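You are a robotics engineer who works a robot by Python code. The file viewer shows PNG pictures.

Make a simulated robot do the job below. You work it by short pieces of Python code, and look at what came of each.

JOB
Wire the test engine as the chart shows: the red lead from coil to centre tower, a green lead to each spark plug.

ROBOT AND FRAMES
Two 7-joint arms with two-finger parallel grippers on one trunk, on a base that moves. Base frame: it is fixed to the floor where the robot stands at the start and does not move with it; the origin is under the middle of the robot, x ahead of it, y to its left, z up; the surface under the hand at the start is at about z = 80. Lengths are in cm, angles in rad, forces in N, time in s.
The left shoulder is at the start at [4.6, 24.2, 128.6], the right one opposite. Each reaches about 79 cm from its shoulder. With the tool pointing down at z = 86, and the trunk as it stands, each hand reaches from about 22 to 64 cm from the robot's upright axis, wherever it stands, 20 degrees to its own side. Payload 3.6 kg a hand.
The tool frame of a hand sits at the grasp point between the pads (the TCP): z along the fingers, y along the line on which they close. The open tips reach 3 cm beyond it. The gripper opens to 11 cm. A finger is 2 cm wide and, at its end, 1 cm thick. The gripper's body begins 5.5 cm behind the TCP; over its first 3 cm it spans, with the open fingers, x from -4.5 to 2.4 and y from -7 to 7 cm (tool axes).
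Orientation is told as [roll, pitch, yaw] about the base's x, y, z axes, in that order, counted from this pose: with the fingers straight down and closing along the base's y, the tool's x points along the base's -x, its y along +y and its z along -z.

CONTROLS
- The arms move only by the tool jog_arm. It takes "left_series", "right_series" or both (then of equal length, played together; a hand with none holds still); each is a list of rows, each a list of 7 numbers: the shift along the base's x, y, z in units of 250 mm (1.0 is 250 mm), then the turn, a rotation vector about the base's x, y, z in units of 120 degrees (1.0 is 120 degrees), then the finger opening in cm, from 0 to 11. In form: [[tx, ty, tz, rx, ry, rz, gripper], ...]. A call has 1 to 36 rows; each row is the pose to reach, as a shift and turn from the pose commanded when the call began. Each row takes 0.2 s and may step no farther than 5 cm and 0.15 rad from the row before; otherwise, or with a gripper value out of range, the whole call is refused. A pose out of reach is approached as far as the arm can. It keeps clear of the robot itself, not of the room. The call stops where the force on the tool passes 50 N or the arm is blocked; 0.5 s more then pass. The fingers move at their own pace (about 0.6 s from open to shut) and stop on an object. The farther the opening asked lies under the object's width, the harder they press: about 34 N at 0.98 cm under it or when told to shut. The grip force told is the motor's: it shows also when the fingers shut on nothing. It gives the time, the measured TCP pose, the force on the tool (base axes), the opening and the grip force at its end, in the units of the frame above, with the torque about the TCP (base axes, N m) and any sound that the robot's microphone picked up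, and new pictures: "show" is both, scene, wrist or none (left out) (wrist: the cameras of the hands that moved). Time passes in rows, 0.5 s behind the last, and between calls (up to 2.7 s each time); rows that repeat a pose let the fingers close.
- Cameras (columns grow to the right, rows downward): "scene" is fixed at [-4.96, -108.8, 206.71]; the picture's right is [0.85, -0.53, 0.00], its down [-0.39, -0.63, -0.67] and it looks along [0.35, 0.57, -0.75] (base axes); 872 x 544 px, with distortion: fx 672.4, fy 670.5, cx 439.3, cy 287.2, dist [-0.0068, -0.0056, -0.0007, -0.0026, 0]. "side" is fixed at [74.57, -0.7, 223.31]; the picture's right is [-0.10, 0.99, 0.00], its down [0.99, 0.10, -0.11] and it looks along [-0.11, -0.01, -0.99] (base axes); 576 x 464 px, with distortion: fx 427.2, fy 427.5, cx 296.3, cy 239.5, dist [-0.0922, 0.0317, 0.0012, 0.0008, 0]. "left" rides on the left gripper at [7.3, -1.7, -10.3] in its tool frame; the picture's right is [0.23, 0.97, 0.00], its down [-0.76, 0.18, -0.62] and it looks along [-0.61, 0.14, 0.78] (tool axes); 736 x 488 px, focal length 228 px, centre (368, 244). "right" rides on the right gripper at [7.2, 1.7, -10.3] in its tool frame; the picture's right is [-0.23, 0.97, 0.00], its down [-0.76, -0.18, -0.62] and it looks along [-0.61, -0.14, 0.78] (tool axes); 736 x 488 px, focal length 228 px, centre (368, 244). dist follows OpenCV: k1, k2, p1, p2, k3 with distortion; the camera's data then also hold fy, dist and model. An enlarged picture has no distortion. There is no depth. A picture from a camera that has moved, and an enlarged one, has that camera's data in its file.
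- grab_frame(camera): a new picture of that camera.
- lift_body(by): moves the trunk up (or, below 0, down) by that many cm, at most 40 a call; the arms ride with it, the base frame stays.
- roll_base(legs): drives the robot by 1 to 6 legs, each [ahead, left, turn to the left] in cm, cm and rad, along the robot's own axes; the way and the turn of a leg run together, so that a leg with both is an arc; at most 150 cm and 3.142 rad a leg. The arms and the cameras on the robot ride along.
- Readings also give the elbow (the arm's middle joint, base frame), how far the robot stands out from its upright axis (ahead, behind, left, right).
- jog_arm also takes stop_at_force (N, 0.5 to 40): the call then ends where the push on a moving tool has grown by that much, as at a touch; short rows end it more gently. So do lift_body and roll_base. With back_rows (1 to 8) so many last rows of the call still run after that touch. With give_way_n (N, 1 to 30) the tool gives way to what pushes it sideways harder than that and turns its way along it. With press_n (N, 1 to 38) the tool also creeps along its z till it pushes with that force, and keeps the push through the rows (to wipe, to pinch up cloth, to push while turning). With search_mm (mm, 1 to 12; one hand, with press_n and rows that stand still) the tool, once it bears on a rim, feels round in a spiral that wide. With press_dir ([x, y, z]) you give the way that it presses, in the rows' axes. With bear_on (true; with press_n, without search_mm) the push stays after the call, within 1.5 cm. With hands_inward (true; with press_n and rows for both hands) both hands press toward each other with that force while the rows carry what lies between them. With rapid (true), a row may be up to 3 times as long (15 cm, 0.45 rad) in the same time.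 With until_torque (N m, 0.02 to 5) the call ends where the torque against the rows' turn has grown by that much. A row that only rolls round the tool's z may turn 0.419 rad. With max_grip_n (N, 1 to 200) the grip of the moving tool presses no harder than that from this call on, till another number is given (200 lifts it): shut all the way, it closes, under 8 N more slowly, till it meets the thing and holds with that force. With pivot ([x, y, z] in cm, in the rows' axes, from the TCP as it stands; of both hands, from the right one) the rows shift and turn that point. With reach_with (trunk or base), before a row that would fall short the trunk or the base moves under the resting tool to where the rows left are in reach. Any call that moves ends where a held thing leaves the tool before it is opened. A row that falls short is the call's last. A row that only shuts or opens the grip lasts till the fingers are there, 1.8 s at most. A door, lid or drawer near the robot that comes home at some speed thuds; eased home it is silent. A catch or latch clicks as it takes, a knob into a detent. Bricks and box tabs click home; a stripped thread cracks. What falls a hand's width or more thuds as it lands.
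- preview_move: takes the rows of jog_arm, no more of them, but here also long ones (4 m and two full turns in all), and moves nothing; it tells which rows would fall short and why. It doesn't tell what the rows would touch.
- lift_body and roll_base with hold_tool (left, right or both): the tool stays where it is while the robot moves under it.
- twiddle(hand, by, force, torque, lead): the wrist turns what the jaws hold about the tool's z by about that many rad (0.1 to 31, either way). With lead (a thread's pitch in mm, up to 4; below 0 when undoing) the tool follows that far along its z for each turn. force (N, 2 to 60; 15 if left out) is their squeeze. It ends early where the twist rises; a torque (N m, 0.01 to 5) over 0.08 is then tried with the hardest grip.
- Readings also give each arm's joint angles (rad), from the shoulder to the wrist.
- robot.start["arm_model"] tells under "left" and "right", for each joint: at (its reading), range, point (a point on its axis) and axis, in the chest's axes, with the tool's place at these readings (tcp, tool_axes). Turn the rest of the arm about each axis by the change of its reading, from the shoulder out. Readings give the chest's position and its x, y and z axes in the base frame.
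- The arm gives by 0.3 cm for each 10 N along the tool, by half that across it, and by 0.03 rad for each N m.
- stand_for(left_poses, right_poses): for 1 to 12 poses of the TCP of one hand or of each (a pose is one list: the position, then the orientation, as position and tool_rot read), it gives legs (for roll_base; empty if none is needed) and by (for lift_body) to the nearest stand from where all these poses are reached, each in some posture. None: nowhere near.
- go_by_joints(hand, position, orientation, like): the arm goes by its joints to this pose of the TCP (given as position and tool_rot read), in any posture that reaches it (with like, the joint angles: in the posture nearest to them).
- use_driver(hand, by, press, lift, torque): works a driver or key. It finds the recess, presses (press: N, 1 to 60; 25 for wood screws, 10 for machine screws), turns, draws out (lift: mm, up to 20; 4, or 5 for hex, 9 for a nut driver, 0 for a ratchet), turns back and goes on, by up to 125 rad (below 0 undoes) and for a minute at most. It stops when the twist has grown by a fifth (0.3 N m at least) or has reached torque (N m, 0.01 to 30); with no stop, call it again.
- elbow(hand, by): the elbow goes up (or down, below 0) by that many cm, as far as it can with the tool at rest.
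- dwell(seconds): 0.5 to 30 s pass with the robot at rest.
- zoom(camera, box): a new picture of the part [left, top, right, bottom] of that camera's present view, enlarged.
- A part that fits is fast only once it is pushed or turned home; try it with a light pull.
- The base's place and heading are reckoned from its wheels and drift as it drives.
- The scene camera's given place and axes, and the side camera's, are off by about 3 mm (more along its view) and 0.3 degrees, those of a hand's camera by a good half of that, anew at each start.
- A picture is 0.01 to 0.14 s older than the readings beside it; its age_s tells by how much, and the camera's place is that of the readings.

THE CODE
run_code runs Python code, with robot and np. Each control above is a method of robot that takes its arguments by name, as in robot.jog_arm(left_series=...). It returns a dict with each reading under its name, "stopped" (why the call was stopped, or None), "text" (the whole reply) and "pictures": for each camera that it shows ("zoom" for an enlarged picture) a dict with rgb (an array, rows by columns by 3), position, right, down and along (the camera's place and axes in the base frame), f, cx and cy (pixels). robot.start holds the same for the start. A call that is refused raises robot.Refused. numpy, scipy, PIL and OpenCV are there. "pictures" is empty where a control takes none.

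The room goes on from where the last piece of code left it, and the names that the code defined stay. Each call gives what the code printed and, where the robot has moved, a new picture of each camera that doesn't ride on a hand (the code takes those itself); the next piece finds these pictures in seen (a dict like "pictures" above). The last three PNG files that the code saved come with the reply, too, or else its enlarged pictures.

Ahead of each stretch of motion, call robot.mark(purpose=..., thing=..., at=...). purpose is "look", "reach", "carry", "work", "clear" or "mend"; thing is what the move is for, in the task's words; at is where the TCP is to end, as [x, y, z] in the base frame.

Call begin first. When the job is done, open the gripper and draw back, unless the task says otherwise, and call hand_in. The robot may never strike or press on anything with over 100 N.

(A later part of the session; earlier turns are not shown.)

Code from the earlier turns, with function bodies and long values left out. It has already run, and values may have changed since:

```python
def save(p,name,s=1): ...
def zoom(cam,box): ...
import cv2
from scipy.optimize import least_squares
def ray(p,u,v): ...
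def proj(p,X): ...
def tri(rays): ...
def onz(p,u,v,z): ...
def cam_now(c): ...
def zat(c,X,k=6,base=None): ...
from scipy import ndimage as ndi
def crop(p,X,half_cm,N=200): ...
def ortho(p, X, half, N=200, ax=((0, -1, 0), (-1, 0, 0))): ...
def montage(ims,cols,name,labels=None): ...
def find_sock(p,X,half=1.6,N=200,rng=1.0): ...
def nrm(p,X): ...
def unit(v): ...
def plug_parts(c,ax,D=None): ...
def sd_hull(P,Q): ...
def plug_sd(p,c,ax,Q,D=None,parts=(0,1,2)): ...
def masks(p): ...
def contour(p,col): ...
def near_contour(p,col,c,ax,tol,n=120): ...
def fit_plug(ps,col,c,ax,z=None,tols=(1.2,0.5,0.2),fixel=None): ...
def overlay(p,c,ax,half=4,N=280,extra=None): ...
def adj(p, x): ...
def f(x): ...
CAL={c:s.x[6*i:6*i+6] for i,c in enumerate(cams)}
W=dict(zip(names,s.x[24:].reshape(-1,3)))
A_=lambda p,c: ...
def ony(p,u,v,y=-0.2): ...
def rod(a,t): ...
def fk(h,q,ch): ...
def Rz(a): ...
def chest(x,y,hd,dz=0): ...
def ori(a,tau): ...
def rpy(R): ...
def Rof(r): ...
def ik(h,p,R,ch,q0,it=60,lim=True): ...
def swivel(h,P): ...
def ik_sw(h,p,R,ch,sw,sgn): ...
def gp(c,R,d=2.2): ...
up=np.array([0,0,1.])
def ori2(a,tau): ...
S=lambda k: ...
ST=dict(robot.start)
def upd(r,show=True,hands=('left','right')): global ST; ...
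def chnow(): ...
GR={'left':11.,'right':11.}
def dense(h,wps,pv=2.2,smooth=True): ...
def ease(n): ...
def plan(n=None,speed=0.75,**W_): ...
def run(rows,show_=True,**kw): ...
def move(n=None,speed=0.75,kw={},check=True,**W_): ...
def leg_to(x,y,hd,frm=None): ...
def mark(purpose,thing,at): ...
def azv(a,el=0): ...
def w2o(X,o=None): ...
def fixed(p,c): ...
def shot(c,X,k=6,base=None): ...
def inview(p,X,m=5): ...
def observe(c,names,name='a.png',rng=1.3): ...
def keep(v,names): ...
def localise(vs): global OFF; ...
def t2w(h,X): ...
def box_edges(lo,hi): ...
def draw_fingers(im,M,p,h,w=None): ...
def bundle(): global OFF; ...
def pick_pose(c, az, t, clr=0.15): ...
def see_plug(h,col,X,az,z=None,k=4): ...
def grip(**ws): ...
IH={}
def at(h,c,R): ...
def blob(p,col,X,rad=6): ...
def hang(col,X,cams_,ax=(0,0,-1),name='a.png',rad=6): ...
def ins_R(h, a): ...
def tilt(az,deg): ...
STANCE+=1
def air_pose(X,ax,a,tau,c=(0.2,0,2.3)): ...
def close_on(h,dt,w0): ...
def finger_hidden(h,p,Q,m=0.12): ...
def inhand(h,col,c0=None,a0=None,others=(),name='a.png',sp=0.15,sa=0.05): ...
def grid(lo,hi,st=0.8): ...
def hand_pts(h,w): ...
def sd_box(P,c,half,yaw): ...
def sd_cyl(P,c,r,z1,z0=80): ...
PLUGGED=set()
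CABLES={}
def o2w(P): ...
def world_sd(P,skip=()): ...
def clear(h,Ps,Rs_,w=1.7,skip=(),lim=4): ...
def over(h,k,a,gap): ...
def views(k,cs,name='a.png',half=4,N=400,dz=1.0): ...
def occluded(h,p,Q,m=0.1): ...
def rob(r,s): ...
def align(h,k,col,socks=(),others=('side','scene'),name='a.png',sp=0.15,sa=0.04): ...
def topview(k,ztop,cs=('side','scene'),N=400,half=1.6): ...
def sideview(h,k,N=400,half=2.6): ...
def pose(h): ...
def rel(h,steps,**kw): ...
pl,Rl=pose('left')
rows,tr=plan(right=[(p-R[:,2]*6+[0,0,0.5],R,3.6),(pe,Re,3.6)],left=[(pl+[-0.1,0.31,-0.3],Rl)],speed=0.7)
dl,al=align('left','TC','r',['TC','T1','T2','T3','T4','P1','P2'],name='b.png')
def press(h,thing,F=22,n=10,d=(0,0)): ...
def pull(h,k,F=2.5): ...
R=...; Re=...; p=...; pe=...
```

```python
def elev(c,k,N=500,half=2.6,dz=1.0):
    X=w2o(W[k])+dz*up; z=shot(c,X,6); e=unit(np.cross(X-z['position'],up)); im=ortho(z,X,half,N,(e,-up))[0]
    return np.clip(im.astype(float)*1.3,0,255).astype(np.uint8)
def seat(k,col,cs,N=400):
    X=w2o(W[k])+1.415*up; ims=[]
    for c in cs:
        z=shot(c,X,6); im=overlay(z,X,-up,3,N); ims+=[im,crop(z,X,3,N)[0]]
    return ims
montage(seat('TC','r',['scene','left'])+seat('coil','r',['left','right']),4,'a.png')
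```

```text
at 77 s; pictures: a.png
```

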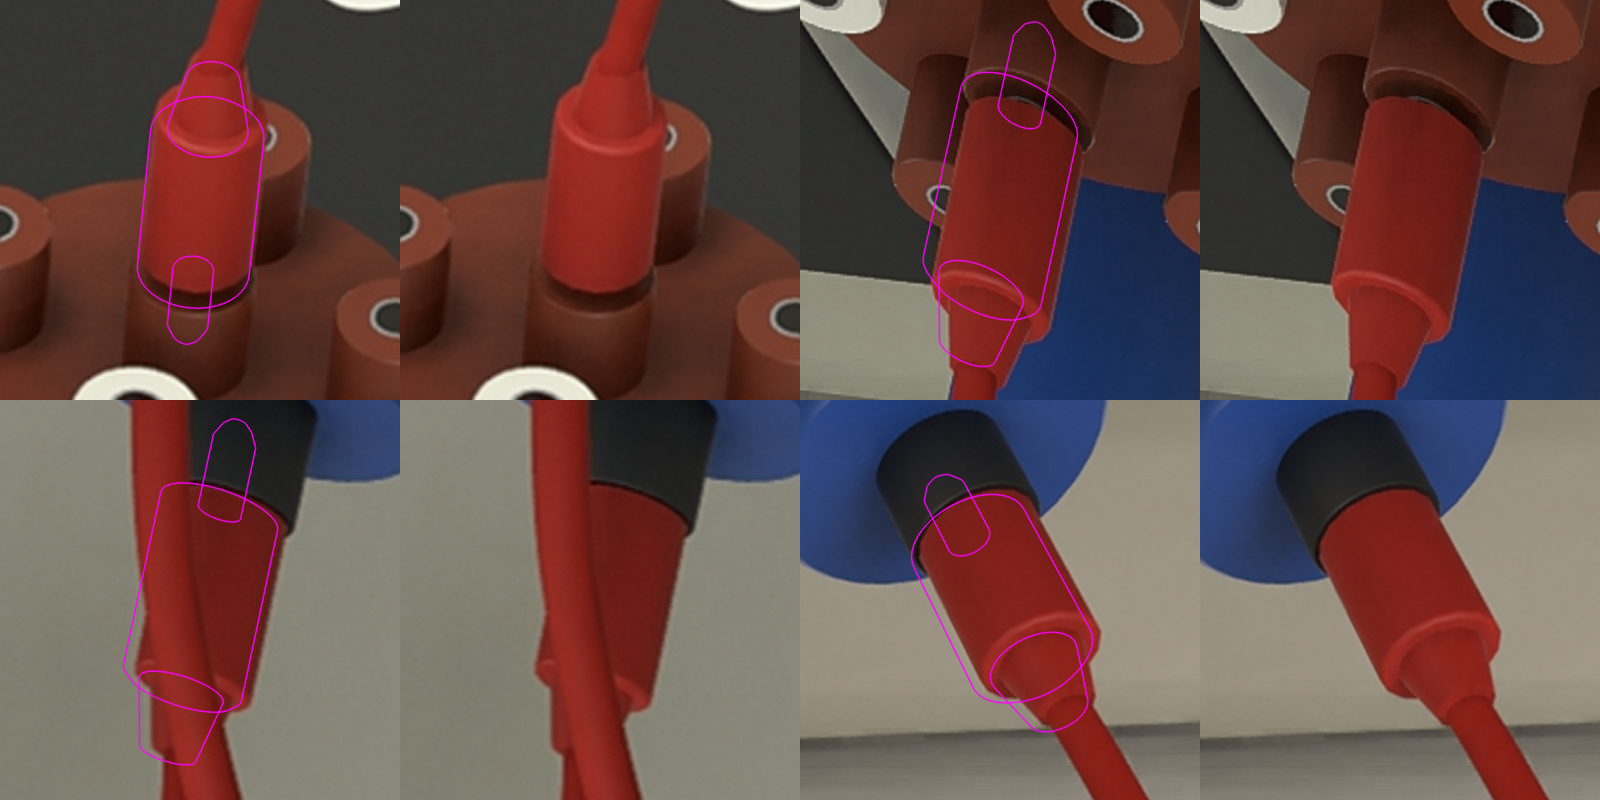

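```python
PLUGGED.discard('TC')
Xc=w2o(W['TC'])+[0.12,0.05,1.415+0.33]
pl,Rl=air_pose(Xc,-up,150,52,c=(0.3,0,2.35))
mark('mend','red lead',pl)
r=move(left=[(pl-Rl[:,2]*6,Rl,3.6),(pl,Rl,3.2)])
X,ax=hang('r',Xc,['left'],name='b.png')
p,R=pose('left'); print(R.T@(X-p),R.T@ax,R.T@(Xc-p))
montage(topview('TC',W['TC'][2]+3.05,half=3)+[sideview('left','TC')],3,'a.png')
```

```text
t 79.9 stopped: None base [16.44, -20.71, 0.286] chest z 128.65
  * left joints allow a turn about the tool's z of : [5.585, -2.618]
  left [69.53, -17.59, 101.1] [0.007, -0.898, -0.533] F [0.4, 0.0, -0.2] w 3.27 0.2 q [ 1.25  0.16 -1.58  1.53  0.78 -0.92  1.12] elb [ 41.  14. 117.] sw 102
hanging [ 71.496 -18.752  99.454] [ 0.031 -0.019 -0.999] err 0.014 [120]
[-0.116  0.005  2.835] [ 0.759 -0.005  0.651] [ 0.026 -0.07   2.474]
picture right [-0.409 -0.912  0.   ]
at 80 s; pictures: scene, side, b.png, a.png
```

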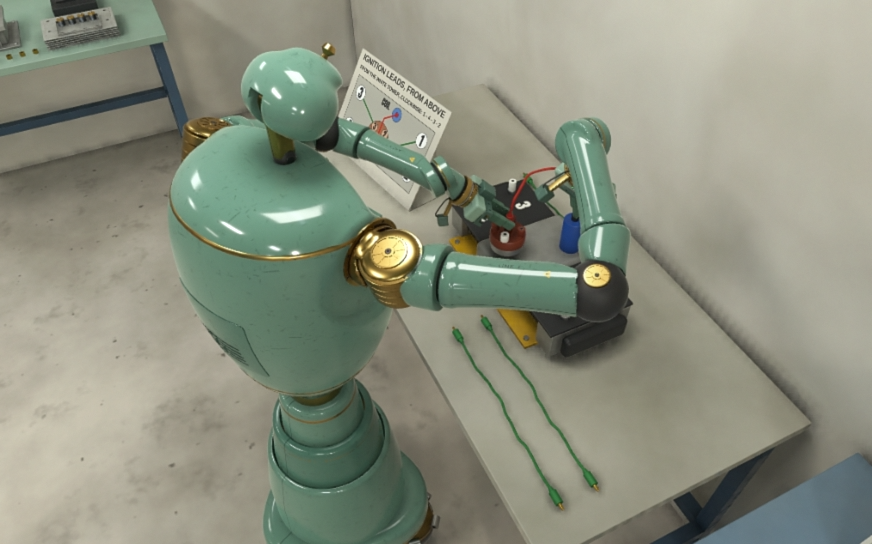

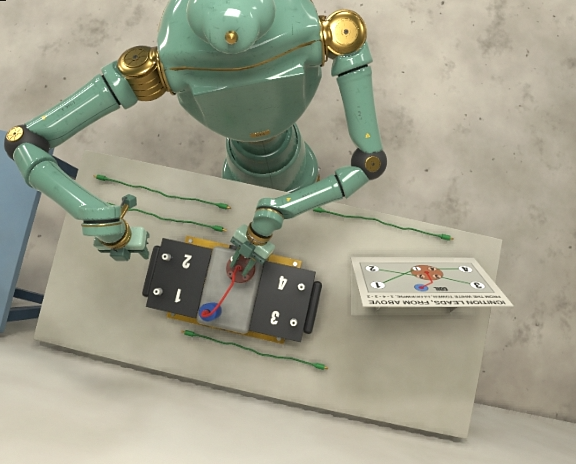

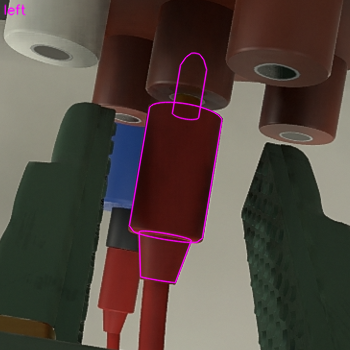

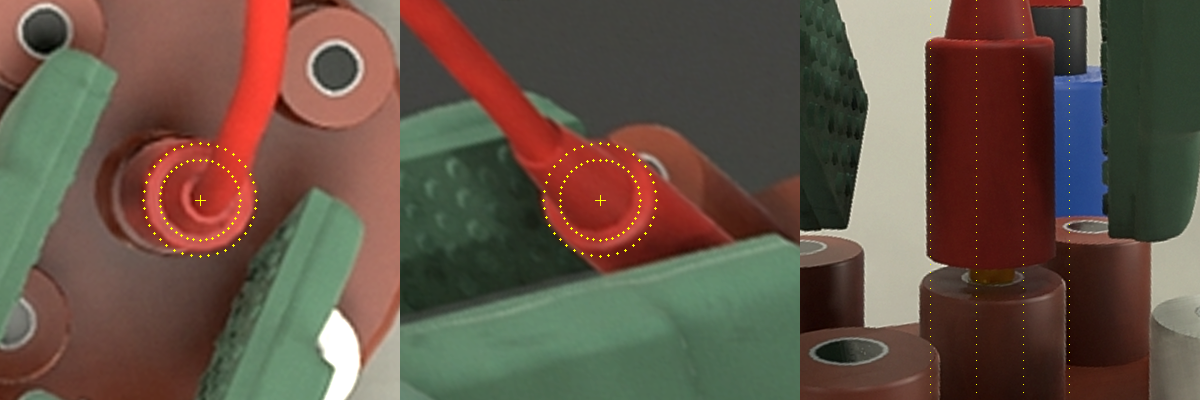

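```python
d=R@np.array([-0.25,0.02,0.08])
r=rel('left',[(*d,2.4),(*d,0)])
r=rel('left',[(0,0,0.3),(0,0,0.7),(0,0,1.1),(0,0,1.4),(0,0,1.5)])
IH['left']=(np.array([0.28,0,2.5]),IH['left'][1])
dl,al=align('left','TC','r',['TC','T1','T2','T3','T4','P1','P2'],name='b.png')
montage(topview('TC',W['TC'][2]+dl[2]+4.15)+[sideview('left','TC')],3,'a.png')
```

```text
t 80.5 stopped: None base [16.44, -20.71, 0.286] chest z 128.65
  * left joints allow a turn about the tool's z of : [5.585, -2.618]
  left [69.58, -17.89, 101.21] [0.0, -0.895, -0.528] F [-4.2, -0.1, 0.4] w 1.54 34.0 q [ 1.26  0.16 -1.58  1.53  0.79 -0.92  1.12] elb [ 41.  14. 117.] sw 102
t 81.8 stopped: None base [16.45, -20.71, 0.286] chest z 128.66
  * left joints allow a turn about the tool's z of : [5.585, -2.618]
  * heard : pop
  left [69.8, -17.72, 102.76] [0.006, -0.898, -0.53] F [0.7, 0.6, -1.0] w 1.53 34.5 q [ 1.28  0.16 -1.57  1.55  0.82 -0.95  1.12] elb [ 42.  14. 118.] sw 102
TC [0.024 0.152] 5.9; T1 [0.056 0.168] 14.4; T2 [0.008 0.184] 13.7; T3 [0.008 0.136] 11.5; T4 [0.04 0.12] 7.2; P1 [0.056 0.328] 12.4; P2 [0.136 0.328] 13.7; 
 left in hand [0.227 0.102 2.557] 52.4 0.4 delta [-0.213 -0.072  0.083] [150, 6, 91] | tip-socket [0.239 0.133 0.469] axis [-0.009  0.017 -1.   ]
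picture right [-0.412 -0.911  0.   ]
at 82 s; pictures: scene, side, b.png, a.png
```

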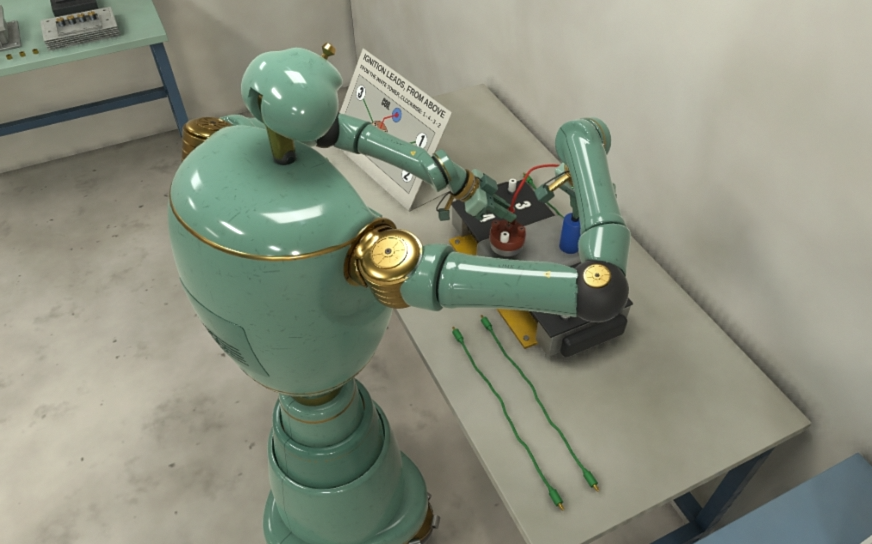

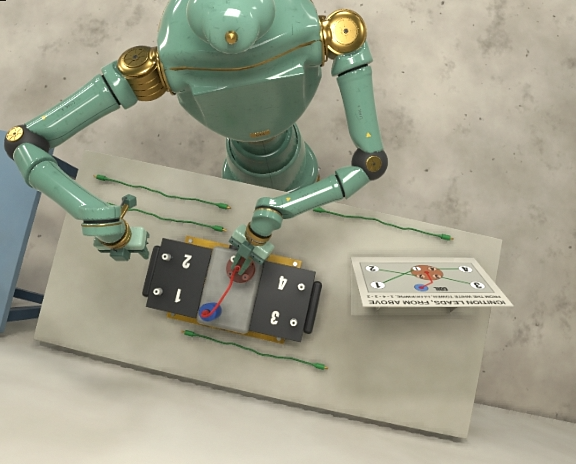

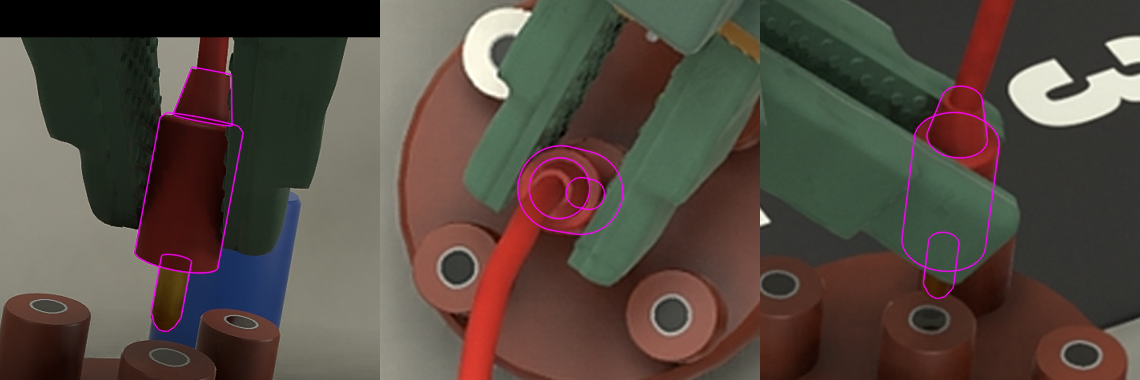

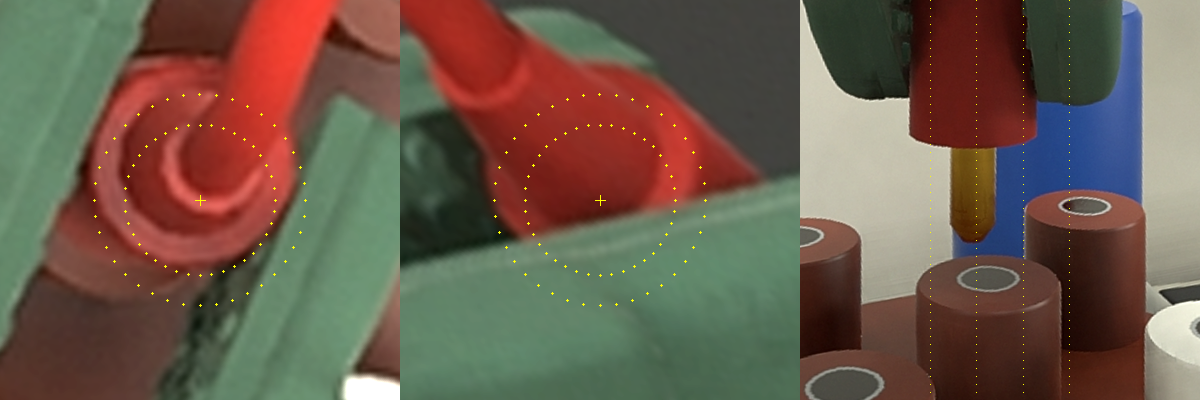

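```python
def enter(h,d):
    d=np.array(d,float)
    return rel(h,[(-d[0]*0.7,-d[1]*0.7,-d[2]*0.1),(-d[0],-d[1],-d[2]*0.4),(-d[0],-d[1],-d[2]*0.85)])
r=enter('left',[0.28,0.11,0.47])
def press(h,thing,F=22,n=7,purpose='work'):
    p,R=pose(h); mark(purpose,thing,p+[0,0,-1.5])
    z=R[:,2]; ff=np.r_[z[:2],0]*(-z[2])*0.015*F*0.6; press.ff=ff
    return rel(h,[ff*min(1,max(0,(i-1)/3)) for i in range(n)],press_n=F,press_dir=[0,0,-1])
r=press('left','red lead',purpose='mend'); im0=sideview('left','TC')
r=rel('left',[-press.ff*0.5+[0,0,0.2],-press.ff+[0,0,0.35],-press.ff+[0,0,0.35]])
montage([im0,sideview('left','TC')],2,'a.png')
```

```text
t 82.9 stopped: None base [16.44, -20.71, 0.286] chest z 128.65
  * left joints allow a turn about the tool's z of : [5.585, -2.618]
  left [69.56, -17.86, 102.47] [0.007, -0.896, -0.53] F [-0.5, 1.0, -0.6] w 1.53 34.4 q [ 1.27  0.16 -1.57  1.56  0.81 -0.95  1.12] elb [ 41.  14. 117.] sw 102
t 84.8 stopped: None base [16.44, -20.71, 0.286] chest z 128.69
  * left_mean force : [-0.48, 2.8, 14.9]
  * right_mean force : [0.0, 0.01, 0.04]
  * left joints allow a turn about the tool's z of : [5.585, -2.618]
  * heard : snap
  left [69.47, -17.85, 100.8] [0.011, -0.916, -0.534] F [-1.2, 3.4, 18.7] w 1.53 33.8 q [ 1.23  0.16 -1.57  1.52  0.74 -0.91  1.12] elb [ 41.  14. 116.] sw 103
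picture right [-0.397 -0.918  0.   ]
t 85.5 stopped: None base [16.45, -20.72, 0.286] chest z 128.74
  * left joints allow a turn about the tool's z of : [5.585, -2.618]
  left [69.48, -17.85, 100.81] [0.007, -0.913, -0.533] F [1.6, -0.4, 9.4] w 1.53 34.0 q [ 1.23  0.16 -1.57  1.53  0.74 -0.91  1.12] elb [ 41.  14. 116.] sw 103
picture right [-0.398 -0.918  0.   ]
at 86 s; pictures: scene, side, a.png
```

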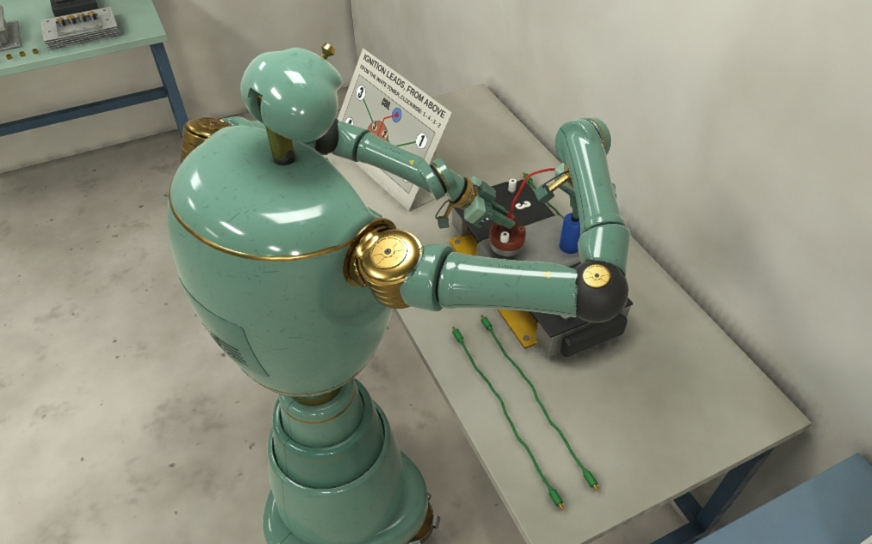

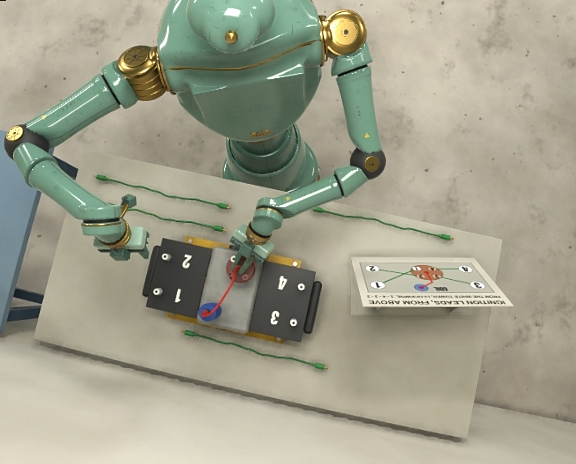

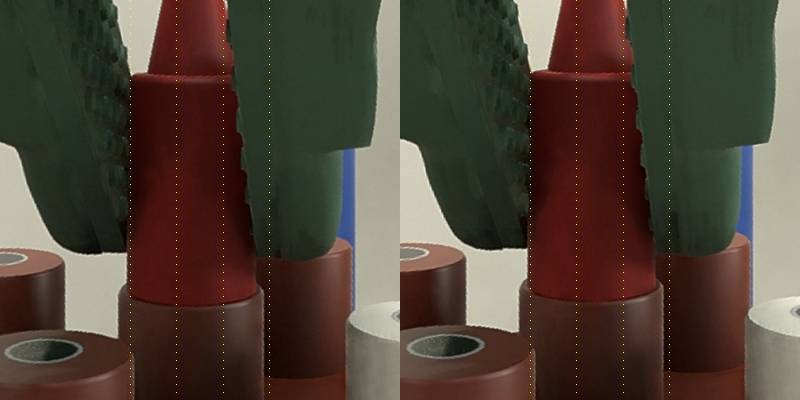

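```python
r=rel('left',[(0,0,0.25),(0,0,0.38),(0,0,0.38)])
montage([im0,sideview('left','TC')],2,'a.png')
```

```text
t 86.2 stopped: None base [16.44, -20.71, 0.286] chest z 128.64
  * left joints allow a turn about the tool's z of : [5.585, -2.618]
  left [69.5, -17.86, 100.82] [0.004, -0.904, -0.531] F [1.8, -2.5, 2.9] w 1.53 34.3 q [ 1.23  0.16 -1.57  1.53  0.76 -0.92  1.11] elb [ 41.  14. 116.] sw 103
picture right [-0.399 -0.917  0.   ]
at 86 s; pictures: scene, side, a.png
```

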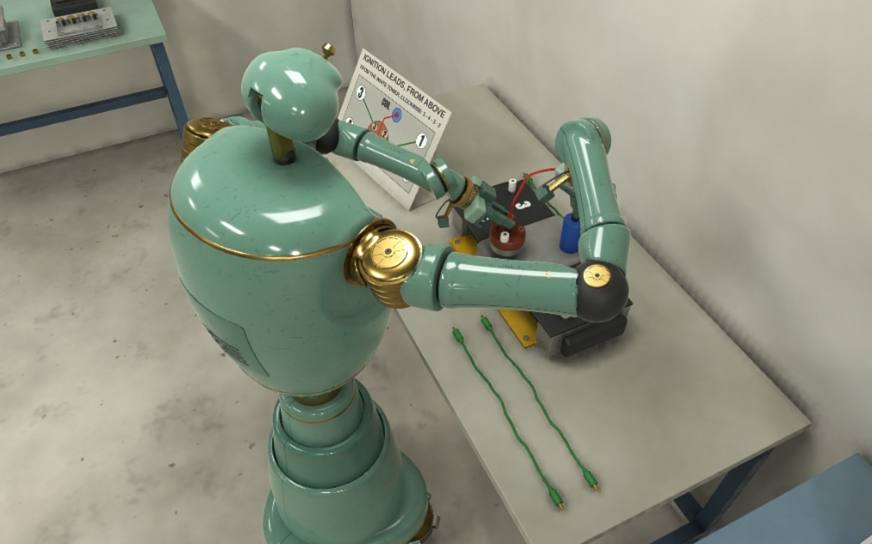

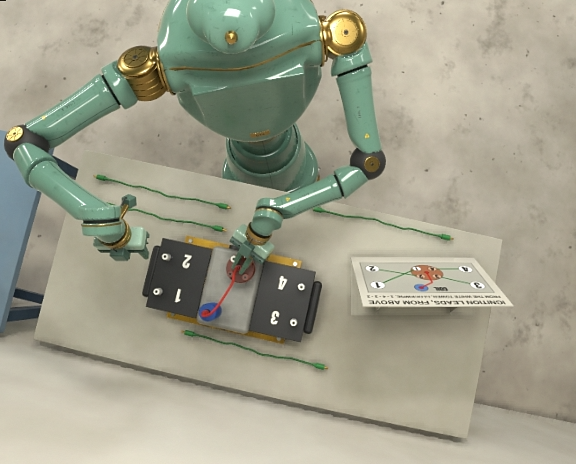

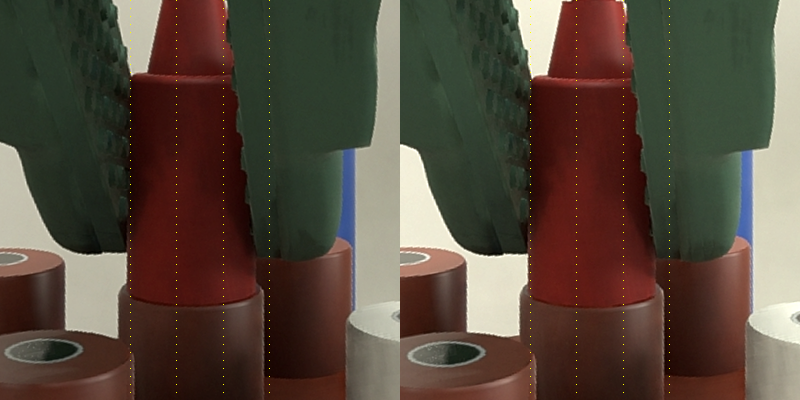

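```python
r=rel('left',[(0.04,-0.04,0.28)]*3)
montage([im0,sideview('left','TC')],2,'a.png')
```

```text
t 86.9 stopped: None base [16.44, -20.71, 0.286] chest z 128.65
  * left_mean force : [-0.69, 0.24, -1.56]
  * right_mean force : [-0.14, -0.01, -0.25]
  * left joints allow a turn about the tool's z of : [5.585, -2.618]
  left [69.52, -17.86, 100.83] [0.003, -0.897, -0.528] F [-0.4, -0.1, -1.4] w 1.53 33.8 q [ 1.24  0.16 -1.57  1.52  0.77 -0.92  1.11] elb [ 41.  14. 116.] sw 103
picture right [-0.393 -0.92   0.   ]
at 87 s; pictures: scene, side, a.png
```

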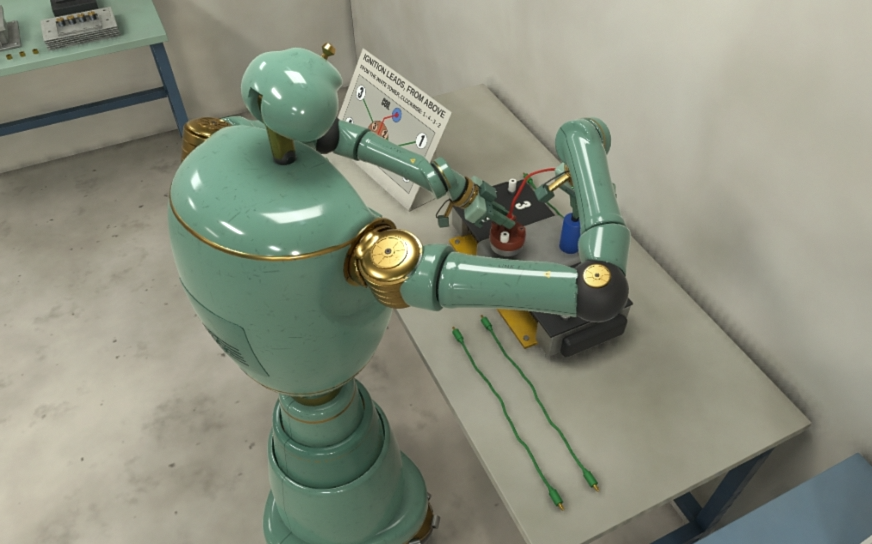

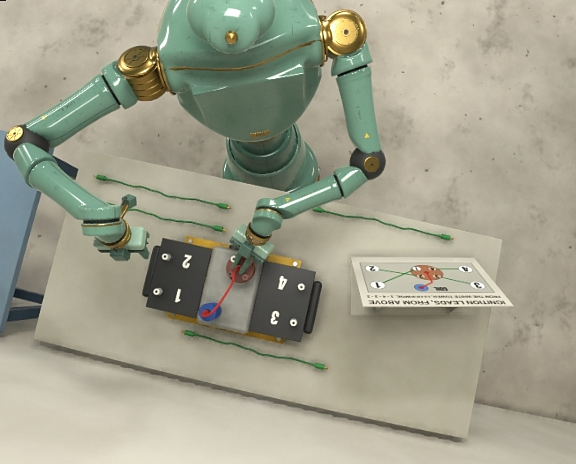

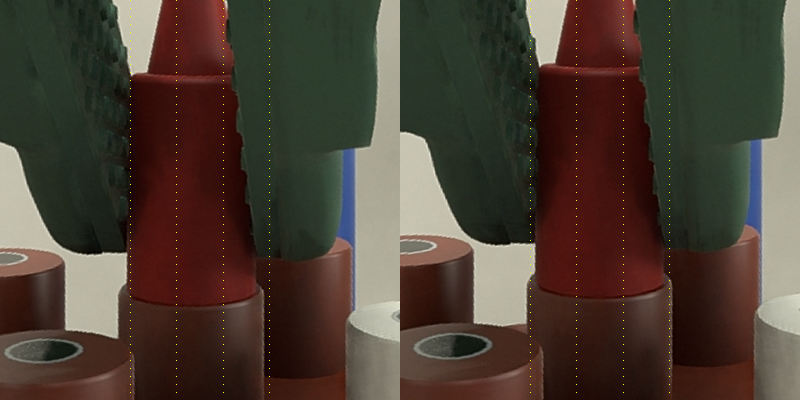

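```python
r=rel('left',[(0,0,0.2)]*3)
montage([im0,sideview('left','TC')],2,'a.png')
```

```text
t 87.6 stopped: None base [16.44, -20.71, 0.286] chest z 128.55
  * left_mean force : [-1.7, 0.49, -8.8]
  * right_mean force : [-0.02, -0.29, -0.35]
  * left joints allow a turn about the tool's z of : [5.585, -2.618]
  left [69.57, -17.93, 100.83] [0.006, -0.889, -0.531] F [-1.6, 1.7, -10.7] w 1.53 33.7 q [ 1.24  0.15 -1.57  1.52  0.79 -0.93  1.11] elb [ 41.  14. 116.] sw 103
picture right [-0.396 -0.918  0.   ]
at 88 s; pictures: scene, side, a.png
```

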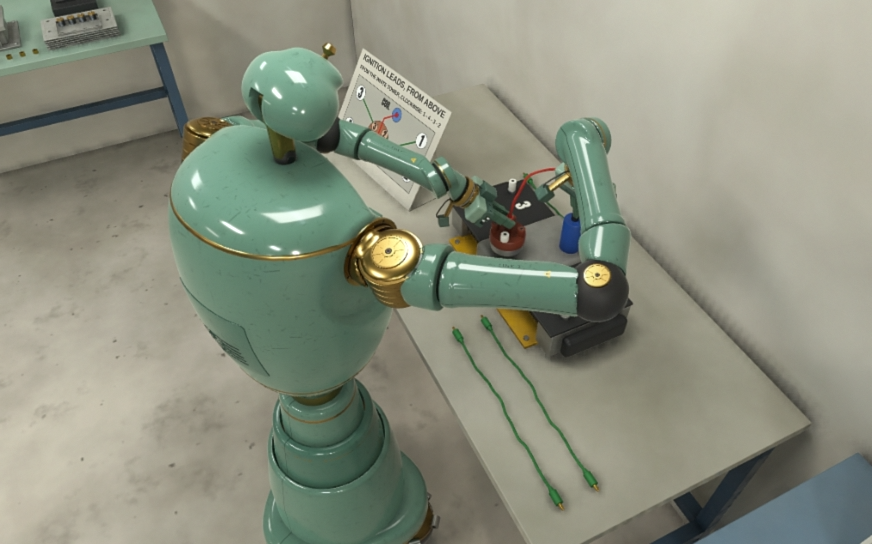

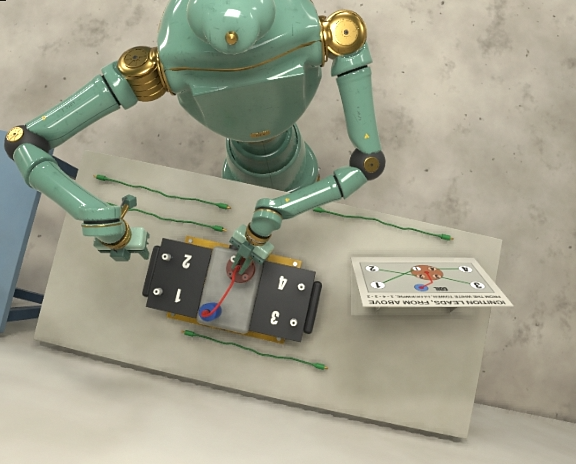

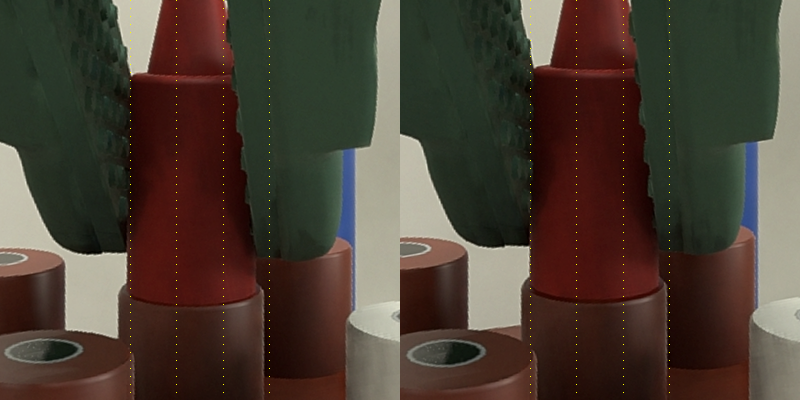

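```python
PLUGGED.add('TC')
pe=np.array([53,3,121.]); Re=ori(160,45); mark('clear','red lead',pe)
r=rel('left',[(0,0,-0.4),(0,0,-0.4),(0,0,-0.4,2.8)]); p,R=pose('left')
r=move(left=[(p-R[:,2]*6,R,4),(pe,Re,5)])
montage(seat('TC','r',['scene','left'])+seat('coil','r',['left','right']),4,'a.png')
for st,dz in [((27,10,0.7),-8),((27.5,10,0.85),-8),((27.5,12,0.85),-5),((27.5,6,0.85),-8)]:
  for t in (20,28):
    R=ori(82,-t); ch=chest(*st,dz); out=[]
    for sw in (55,90):
        q=ik_sw('right',gp(W['D1'],R,2.5),R,ch,sw,-1); out+=[None] if q is None else [np.round(q,2),np.round(fk('right',q,ch)[2][3])]
    print(st,dz,t,*out)
for st in [(19,8,-0.1),(20,12,-0.25),(22,14,-0.1),(22,16,-0.2)]:
    ch=chest(*st,-8); print(st)
    for h,n,c,R in [('right','T3',S('T3'),ori(137,65)),('left','P3',S('P3'),ori(160,48)),('right','C0',W['C0'],ori(-96,-28)),('left','C1',W['C1'],ori(84,-28)),('right','T4',S('T4'),ori(178,62)),('left','P4',S('P4'),ori(160,62))]:
        print('  ',h,n,*[None if q is None else np.round(q,1) for q in (ik_sw(h,gp(c,R),R,ch,sw,-1) for sw in (50,80,105))])
```

```text
t 88.7 stopped: None base [16.45, -20.72, 0.286] chest z 128.65
  * left_mean force : [-0.7, 0.61, -0.71]
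  * right_mean force : [-0.07, -0.31, 0.1]
  * left joints allow a turn about the tool's z of : [5.585, -2.618]
  left [69.57, -17.98, 100.74] [0.008, -0.903, -0.531] F [0.3, -0.4, 0.0] w 2.86 0.1 q [ 1.23  0.15 -1.57  1.52  0.76 -0.92  1.12] elb [ 41.  14. 116.] sw 103
t 91.5 stopped: None base [16.44, -20.71, 0.286] chest z 128.64
  * left joints allow a turn about the tool's z of : [4.189, -1.571]
  left [52.89, 3.27, 120.77] [-0.001, -0.788, -0.348] F [0.3, -0.2, 0.5] w 5.05 0.0 q [ 1.65  0.97 -1.34  2.42  1.56 -1.41  1.29] elb [ 27.  33. 129.] sw 96
(27, 10, 0.7) -8 20 [ 1.5   0.9  -2.14  0.89  2.58 -0.91  2.31] [ 77.  -9. 116.] [ 1.09  0.93 -1.26  0.89  2.03 -1.21  2.55] [ 75. -11. 110.]
(27, 10, 0.7) -8 28 [ 1.45  0.96 -2.11  0.91  2.75 -0.83  2.1 ] [ 77. -11. 115.] [ 1.    0.98 -1.18  0.91  2.14 -1.11  2.4 ] [ 75. -13. 110.]
(27.5, 10, 0.85) -8 20 [ 1.54  1.19 -2.17  1.12  2.46 -0.82  2.35] [ 79. -11. 118.] [ 0.7   1.17 -0.86  1.12  1.96 -1.19  2.63] [ 76. -13. 110.]
(27.5, 10, 0.85) -8 28 [ 1.45  1.24 -2.1   1.12  2.65 -0.74  2.11] [ 78. -12. 117.] [ 0.55  1.19 -0.72  1.12  2.06 -1.08  2.46] [ 75. -15. 110.]
(27.5, 12, 0.85) -5 20 [ 1.34  1.19 -2.01  1.04  2.49 -0.81  2.26] [ 78.  -9. 118.] [ 0.61  1.14 -0.79  1.04  1.96 -1.15  2.52] [ 76. -11. 112.]
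(27.5, 12, 0.85) -5 28 [ 1.23  1.23 -1.9   1.03  2.69 -0.75  2.01] [ 78. -10. 117.] [ 0.48  1.14 -0.66  1.03  2.08 -1.06  2.34] [ 75. -13. 111.]
(27.5, 6, 0.85) -8 20 [ 1.54  1.1  -2.18  1.08  2.46 -0.81  2.42] [ 79. -12. 117.] [ 0.86  1.11 -1.03  1.08  1.94 -1.17  2.68] [ 77. -15. 110.]
(27.5, 6, 0.85) -8 28 [ 1.48  1.16 -2.13  1.1   2.63 -0.71  2.18] [ 79. -14. 117.] [ 0.72  1.14 -0.9   1.1   2.03 -1.05  2.52] [ 76. -16. 110.]
(19, 8, -0.1)
   right T3 [ 1.9  0.2 -2.3  1.8  1.5 -2.   3.1] [ 1.6  0.4 -1.9  1.8  1.3 -2.4  3. ] [ 1.2  0.4 -1.4  1.8  1.1 -2.5  2.7]
   left P3 [ 1.8 -0.  -2.3  1.2  1.1 -0.7  1.7] [ 1.5  0.1 -1.8  1.2  1.  -1.   1.5] [ 1.3  0.1 -1.4  1.2  0.9 -1.1  1.3]
   right C0 [ 1.7 -0.4 -2.4  1.6  2.2 -1.4  0.7] [ 1.4 -0.1 -2.1  1.6  2.1 -2.   0.9] [ 1.1 -0.  -1.8  1.6  2.1 -2.5  1.1]
   left C1 [ 1.8  1.  -2.7  2.1  1.3 -1.5  0.2] [ 0.8  1.3 -1.4  2.1  1.4 -1.9  0.1] [ 0.1  1.  -0.5  2.1  1.3 -2.3 -0. ]
   right T4 [ 2.1  0.6 -2.5  2.2  0.5 -1.4  2.6] [ 1.6  0.9 -1.9  2.2  0.6 -1.5  2.2] [ 1.   0.9 -1.2  2.2  0.5 -1.5  1.8]
   left P4 [ 1.8  0.  -2.3  1.8  0.7 -1.3  2.6] [ 1.5  0.3 -1.9  1.8  0.6 -1.4  2.2] [ 1.2  0.3 -1.6  1.8  0.5 -1.5  1.8]
(20, 12, -0.25)
   right T3 [ 1.9  0.1 -2.3  1.7  1.3 -1.8  2.9] [ 1.6  0.3 -1.9  1.7  1.2 -2.2  2.8] [ 1.2  0.4 -1.5  1.7  0.9 -2.3  2.5]
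   left P3 [ 1.8  0.1 -2.3  1.3  1.1 -0.8  1.9] [ 1.5  0.2 -1.8  1.3  1.  -1.1  1.7] [ 1.3  0.2 -1.4  1.3  0.8 -1.3  1.5]
   right C0 [ 1.7 -0.4 -2.4  1.6  2.2 -1.5  0.6] [ 1.4 -0.2 -2.1  1.6  2.  -2.   0.8] [ 1.1 -0.1 -1.8  1.6  2.1 -2.5  1. ]
   left C1 [ 1.8  1.1 -2.7  2.3  1.3 -1.6  0.4] [ 0.4  1.3 -1.   2.3  1.3 -2.   0.3] [-0.3  1.  -0.3  2.3  1.3 -2.4  0.2]
   right T4 [ 2.   0.5 -2.5  2.1  0.4 -1.2  2.5] [ 1.6  0.8 -1.9  2.1  0.5 -1.3  2. ] [ 1.   0.8 -1.3  2.1  0.5 -1.4  1.6]
   left P4 [ 1.8  0.1 -2.4  1.8  0.8 -1.4  2.7] [ 1.5  0.3 -1.9  1.8  0.7 -1.6  2.3] [ 1.2  0.4 -1.5  1.8  0.5 -1.6  2. ]
(22, 14, -0.1)
   right T3 [ 2.   0.4 -2.4  2.   1.4 -2.   3.1] [ 1.6  0.6 -1.9  2.   1.3 -2.4  3. ] [ 1.1  0.6 -1.4  2.   1.  -2.5  2.7]
   left P3 [ 1.8 -0.2 -2.3  1.1  1.2 -0.8  1.8] [ 1.5 -0.1 -1.8  1.1  1.  -1.   1.6] [ 1.3 -0.  -1.5  1.1  0.8 -1.2  1.4]
   right C0 [ 1.7 -0.2 -2.4  1.9  2.  -1.4  0.8] [ 1.4  0.  -2.1  1.9  2.  -1.9  1. ] [ 1.1  0.2 -1.8  1.9  2.1 -2.5  1.3]
   left C1 [ 1.8  0.8 -2.6  2.3  1.4 -1.5  0.5] [ 1.1  1.1 -1.8  2.3  1.4 -2.1  0.4] [ 0.3  1.  -0.9  2.3  1.5 -2.5  0.4]
   right T4 [ 2.2  0.8 -2.7  2.3  0.3 -1.3  2.6] [ 1.5  1.1 -1.9  2.3  0.4 -1.3  2. ] [ 0.7  1.1 -0.9  2.3  0.5 -1.4  1.6]
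   left P4 [ 1.8 -0.1 -2.3  1.7  0.8 -1.4  2.6] [ 1.5  0.1 -1.9  1.7  0.7 -1.5  2.3] [ 1.2  0.1 -1.6  1.7  0.5 -1.6  2. ]
(22, 16, -0.2)
   right T3 [ 1.9  0.3 -2.4  1.9  1.3 -1.9  3. ] [ 1.6  0.5 -1.9  1.9  1.1 -2.2  2.8] [ 1.2  0.6 -1.4  1.9  0.9 -2.3  2.5]
   left P3 [ 1.8 -0.1 -2.3  1.2  1.2 -0.8  1.9] [ 1.5  0.  -1.8  1.2  1.  -1.1  1.7] [ 1.3  0.1 -1.5  1.2  0.8 -1.3  1.5]
   right C0 [ 1.7 -0.2 -2.4  1.8  2.  -1.4  0.7] [ 1.4  0.  -2.1  1.8  2.  -2.   0.9] [ 1.1  0.1 -1.8  1.8  2.1 -2.5  1.2]
   left C1 [ 1.7  0.9 -2.7  2.3  1.4 -1.6  0.6] [ 1.   1.2 -1.7  2.3  1.5 -2.1  0.5] [ 0.1  1.1 -0.8  2.3  1.5 -2.5  0.5]
   right T4 [ 2.1  0.7 -2.6  2.2  0.3 -1.2  2.5] [ 1.6  1.  -1.9  2.2  0.4 -1.2  1.9] [ 0.8  1.  -1.   2.2  0.5 -1.3  1.5]
   left P4 [ 1.8 -0.1 -2.3  1.7  0.9 -1.4  2.7] [ 1.5  0.1 -1.9  1.7  0.7 -1.6  2.4] [ 1.2  0.2 -1.6  1.7  0.5 -1.7  2. ]
at 92 s; pictures: scene, side, a.png
```

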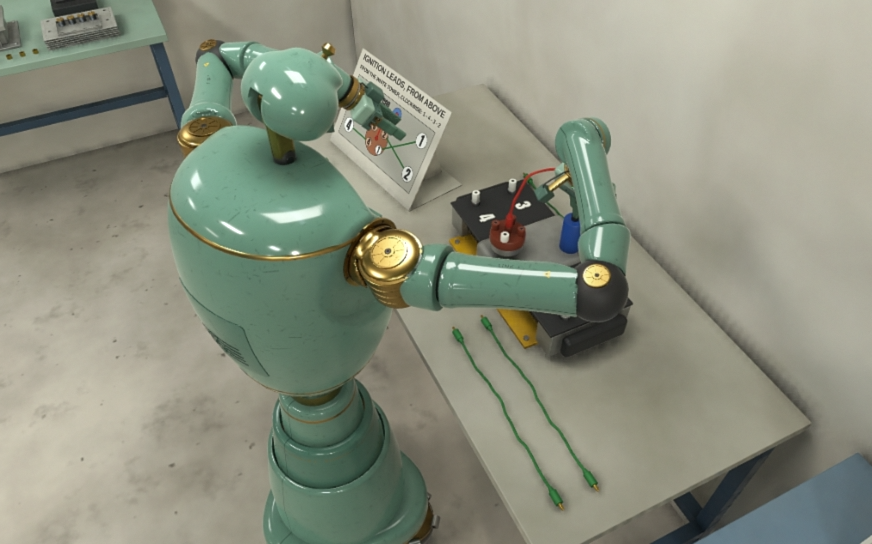

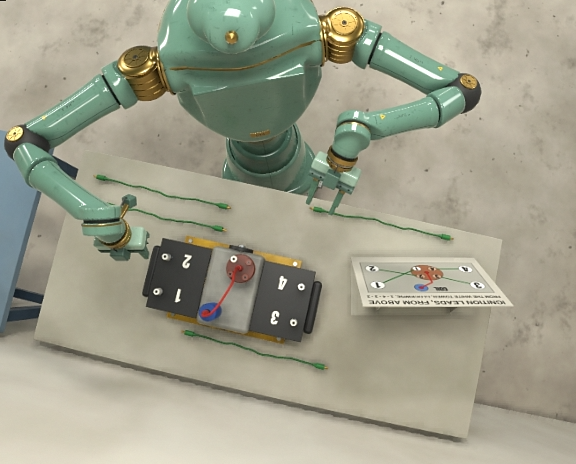

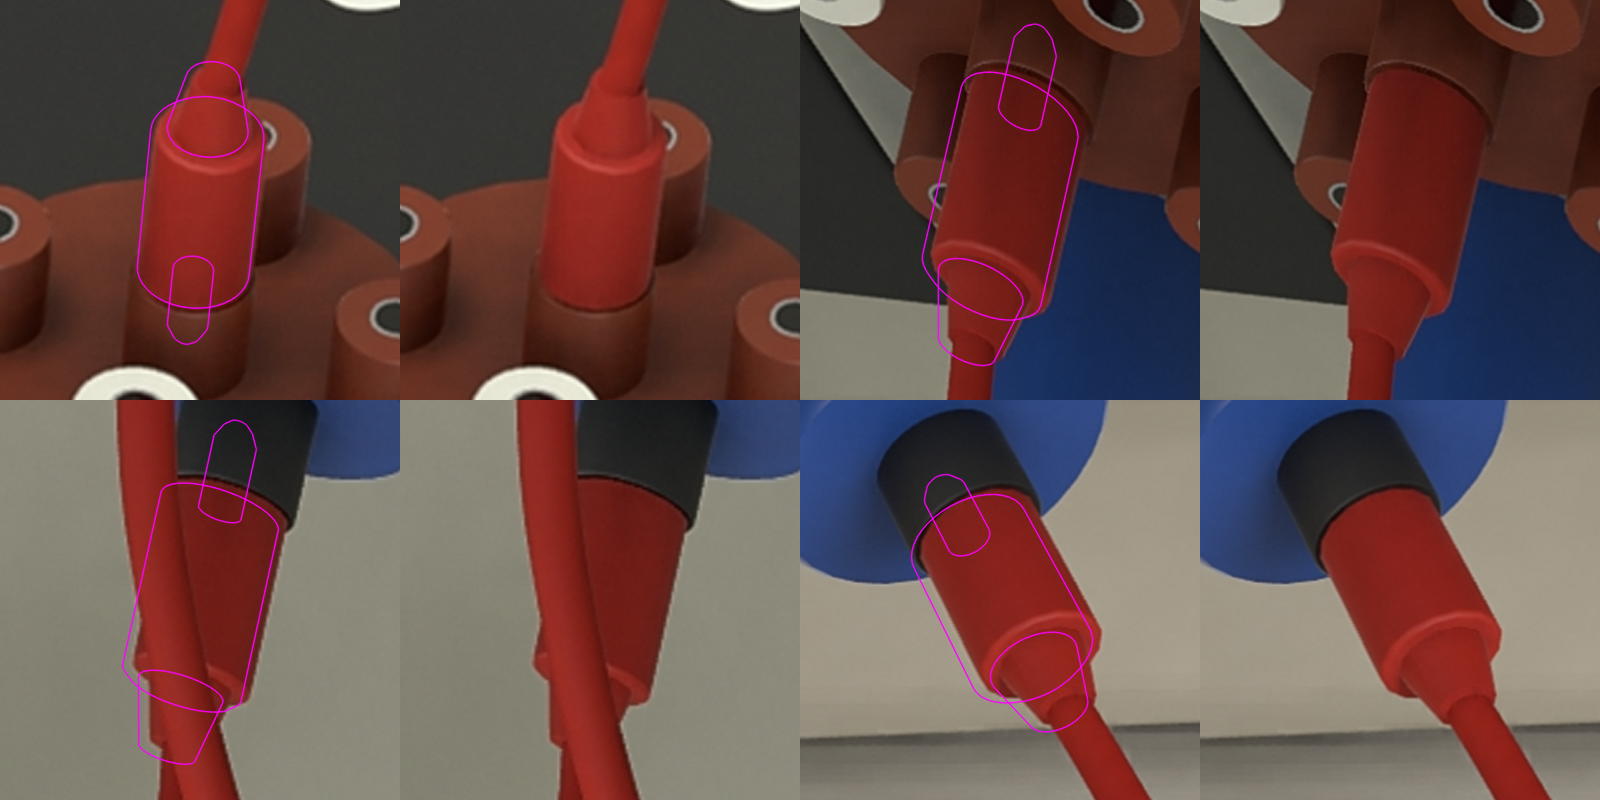

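```python
def trace(k0,k1,col,L,cs=('scene','side'),name='a.png',lean=0):
    A=w2o(W[k0])+3.8*up; B=w2o(W[k1])+3.8*up; mid=(A+B)/2+5*up
    ps=[shot(c,mid,4) if c in('scene','side') else adj(cam_now(c),CAL[c]) for c in cs]; DT=[]
    for p in ps:
        im=p['rgb'].astype(float)+1; r,g,b=im[...,0],im[...,1],im[...,2]
        m=((r>2.3*g)&(r>2.3*b)) if col=='r' else ((g>1.4*r)&(g>1.4*b))
        DT.append(ndi.gaussian_filter(ndi.distance_transform_edt(~m)-ndi.distance_transform_edt(m),1))
    n=25; t=np.linspace(0,1,n)[:,None]; side=unit(np.cross(up,B-A)); u=up*np.cos(np.radians(lean))+side*np.sin(np.radians(lean))
    for hh in np.arange(3,40,0.2):
        C=(1-t)**3*A+3*(1-t)**2*t*(A+hh*u)+3*(1-t)*t*t*(B+hh*u)+t**3*B
        if np.linalg.norm(np.diff(C,axis=0),axis=1).sum()>L: break
    s=np.r_[0,np.cumsum(np.linalg.norm(np.diff(C,axis=0),axis=1))]; C=np.c_[[np.interp(t[:,0]*s[-1],s,C[:,i]) for i in range(3)]].T
    def f(x):
        C=np.vstack([A,x.reshape(-1,3),B]); r=[]
        for p,d in zip(ps,DT):
            uv=proj(p,C); v=ndi.map_coordinates(d,[uv[:,1],uv[:,0]],order=1,mode='nearest')*((C-p['position'])@p['along'])/p['f']+0.25; r.append(rob(v,0.4))
        return np.r_[np.concatenate(r),(np.linalg.norm(np.diff(C,axis=0),axis=1)-L/(n-1))*4,(np.diff(np.vstack([A-up*L/(n-1),C,B-up*L/(n-1)]),2,axis=0)*1.2).ravel()]
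    C=np.vstack([A,least_squares(f,C[1:-1].ravel(),max_nfev=60).x.reshape(-1,3),B]); ims=[]
    for p in ps:
        im,M=crop(p,mid,18,450)
        for uv in proj(p,C)@M[:,:2].T+M[:,2]: cv2.circle(im,tuple(uv.astype(int).tolist()),2,(255,255,0),-1)
        ims.append(im)
    montage(ims,len(ims),name); print(np.round(o2w(C[::3]),1).tolist())
    s=np.linspace(0,n-1,80); return o2w(np.c_[[np.interp(s,np.arange(n),C[:,i]) for i in range(3)]].T)
CABLES['R']=trace('TC','coil','r',28,('scene','side','left'))
def sweep(leg,dz=0,n=12):
    x0,y0,h0=ST['robot x, y, heading']; out={}
    for h in ('left','right'):
        p,R=pose(h); pb=Rz(-h0)@(p-[x0,y0,0]); Ps=[];Rs_=[]
        for s in np.linspace(0,1,n):
            th=leg[2]*s+1e-9; V=np.array([[np.sin(th),-(1-np.cos(th))],[1-np.cos(th),np.sin(th)]])/th
            o=np.r_[[x0,y0]+Rz(h0)[:2,:2]@V@(np.array(leg[:2])*s),dz]; Ps.append(o+Rz(h0+th)@pb); Rs_.append(Rz(th)@R)
        print(h,'ends',Ps[-1]); clear(h,Ps,Rs_,GR[h],lim=12)
leg=leg_to(28.3,19,0.72); print(leg); sweep(leg,n=25)
```

```text
[[71.2, -18.0, 101.6], [72.0, -18.0, 104.8], [73.4, -17.9, 107.7], [75.2, -17.6, 110.3], [77.8, -18.6, 112.0], [80.7, -19.9, 111.9], [82.8, -21.5, 110.0], [84.1, -23.3, 107.3], [85.0, -25.6, 104.6]]
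[29.76653645924532, 29.30378732760684, 0.434]
left ends [ 51.329  55.99  120.853]
left clearance []
right ends [ 85.789  22.232 120.067]
right clearance [('fing-cableR', 4.6), ('fing-chart', 11.8)]
at 92 s; pictures: a.png
```

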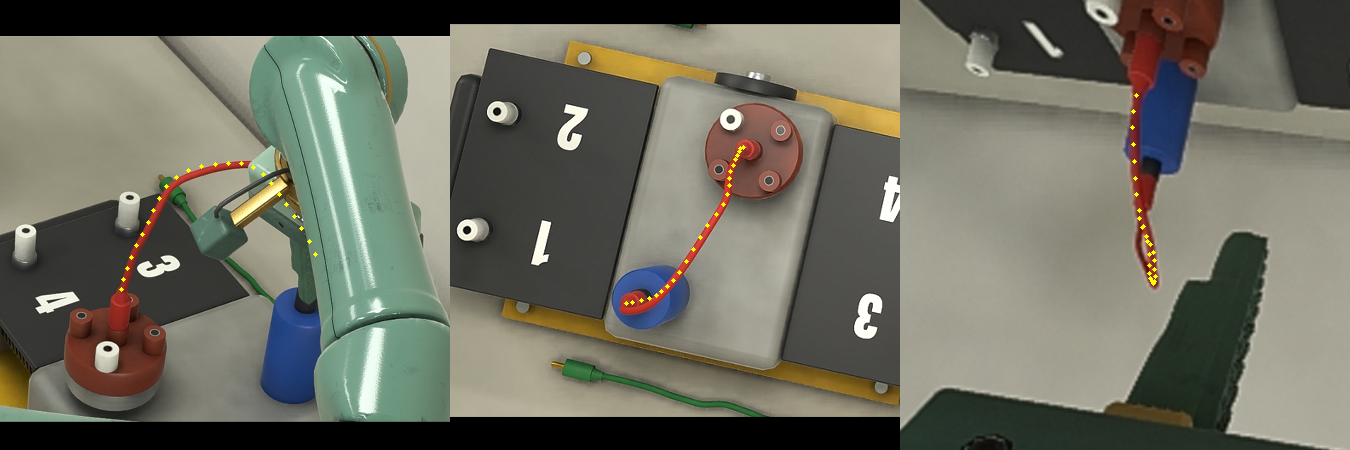

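```python
mark('reach','green lead behind the engine',w2o(W['D1'])+[0,-1,2.3])
r=upd(robot.roll_base(legs=[leg])); STANCE+=1
r=upd(robot.lift_body(by=-6))
v4,b4=observe('right',['P3','P4','D1','C0','T3','T4'],'a.png',rng=1.6); save(b4,'b.png')
v5,b5=observe('left',['P3','P4','D1','T3','T4','T1'],'c.png',rng=1.6)
```

```text
t 95.7 stopped: None base [27.65, 19.41, 0.718] chest z 128.74
  left [50.72, 55.8, 120.74] [-0.002, -0.787, 0.084] F [0.0, 1.3, -0.4] w 5.05 0.1 q [ 1.65  0.97 -1.34  2.42  1.56 -1.41  1.3 ] elb [ 14.  71. 129.] sw 96
  right [85.34, 21.88, 120.21] [-0.005, -0.266, 0.528] F [0.3, 0.5, 0.1] w 3.64 0.0 q [ 1.93  1.2  -1.58  1.96  2.19 -1.97  1.59] elb [ 76.  -9. 132.] sw 94
t 97.0 stopped: None base [27.65, 19.39, 0.718] chest z 122.76
  left [50.76, 55.59, 114.83] [-0.001, -0.787, 0.086] F [-0.3, 0.7, -0.2] w 5.05 0.1 q [ 1.6   0.97 -1.22  2.47  1.59 -1.51  1.34] elb [ 15.  72. 122.] sw 99
  right [85.14, 21.86, 114.27] [-0.004, -0.27, 0.527] F [-0.3, 0.3, 0.4] w 3.64 0.1 q [ 1.8   1.23 -1.37  2.02  2.22 -2.08  1.67] elb [ 77.  -8. 124.] sw 99
D1 [-0.09  -0.975] 0.014; 
D1 [0. 0.] nan;
at 97 s; pictures: scene, side, a.png, b.png, c.png
```

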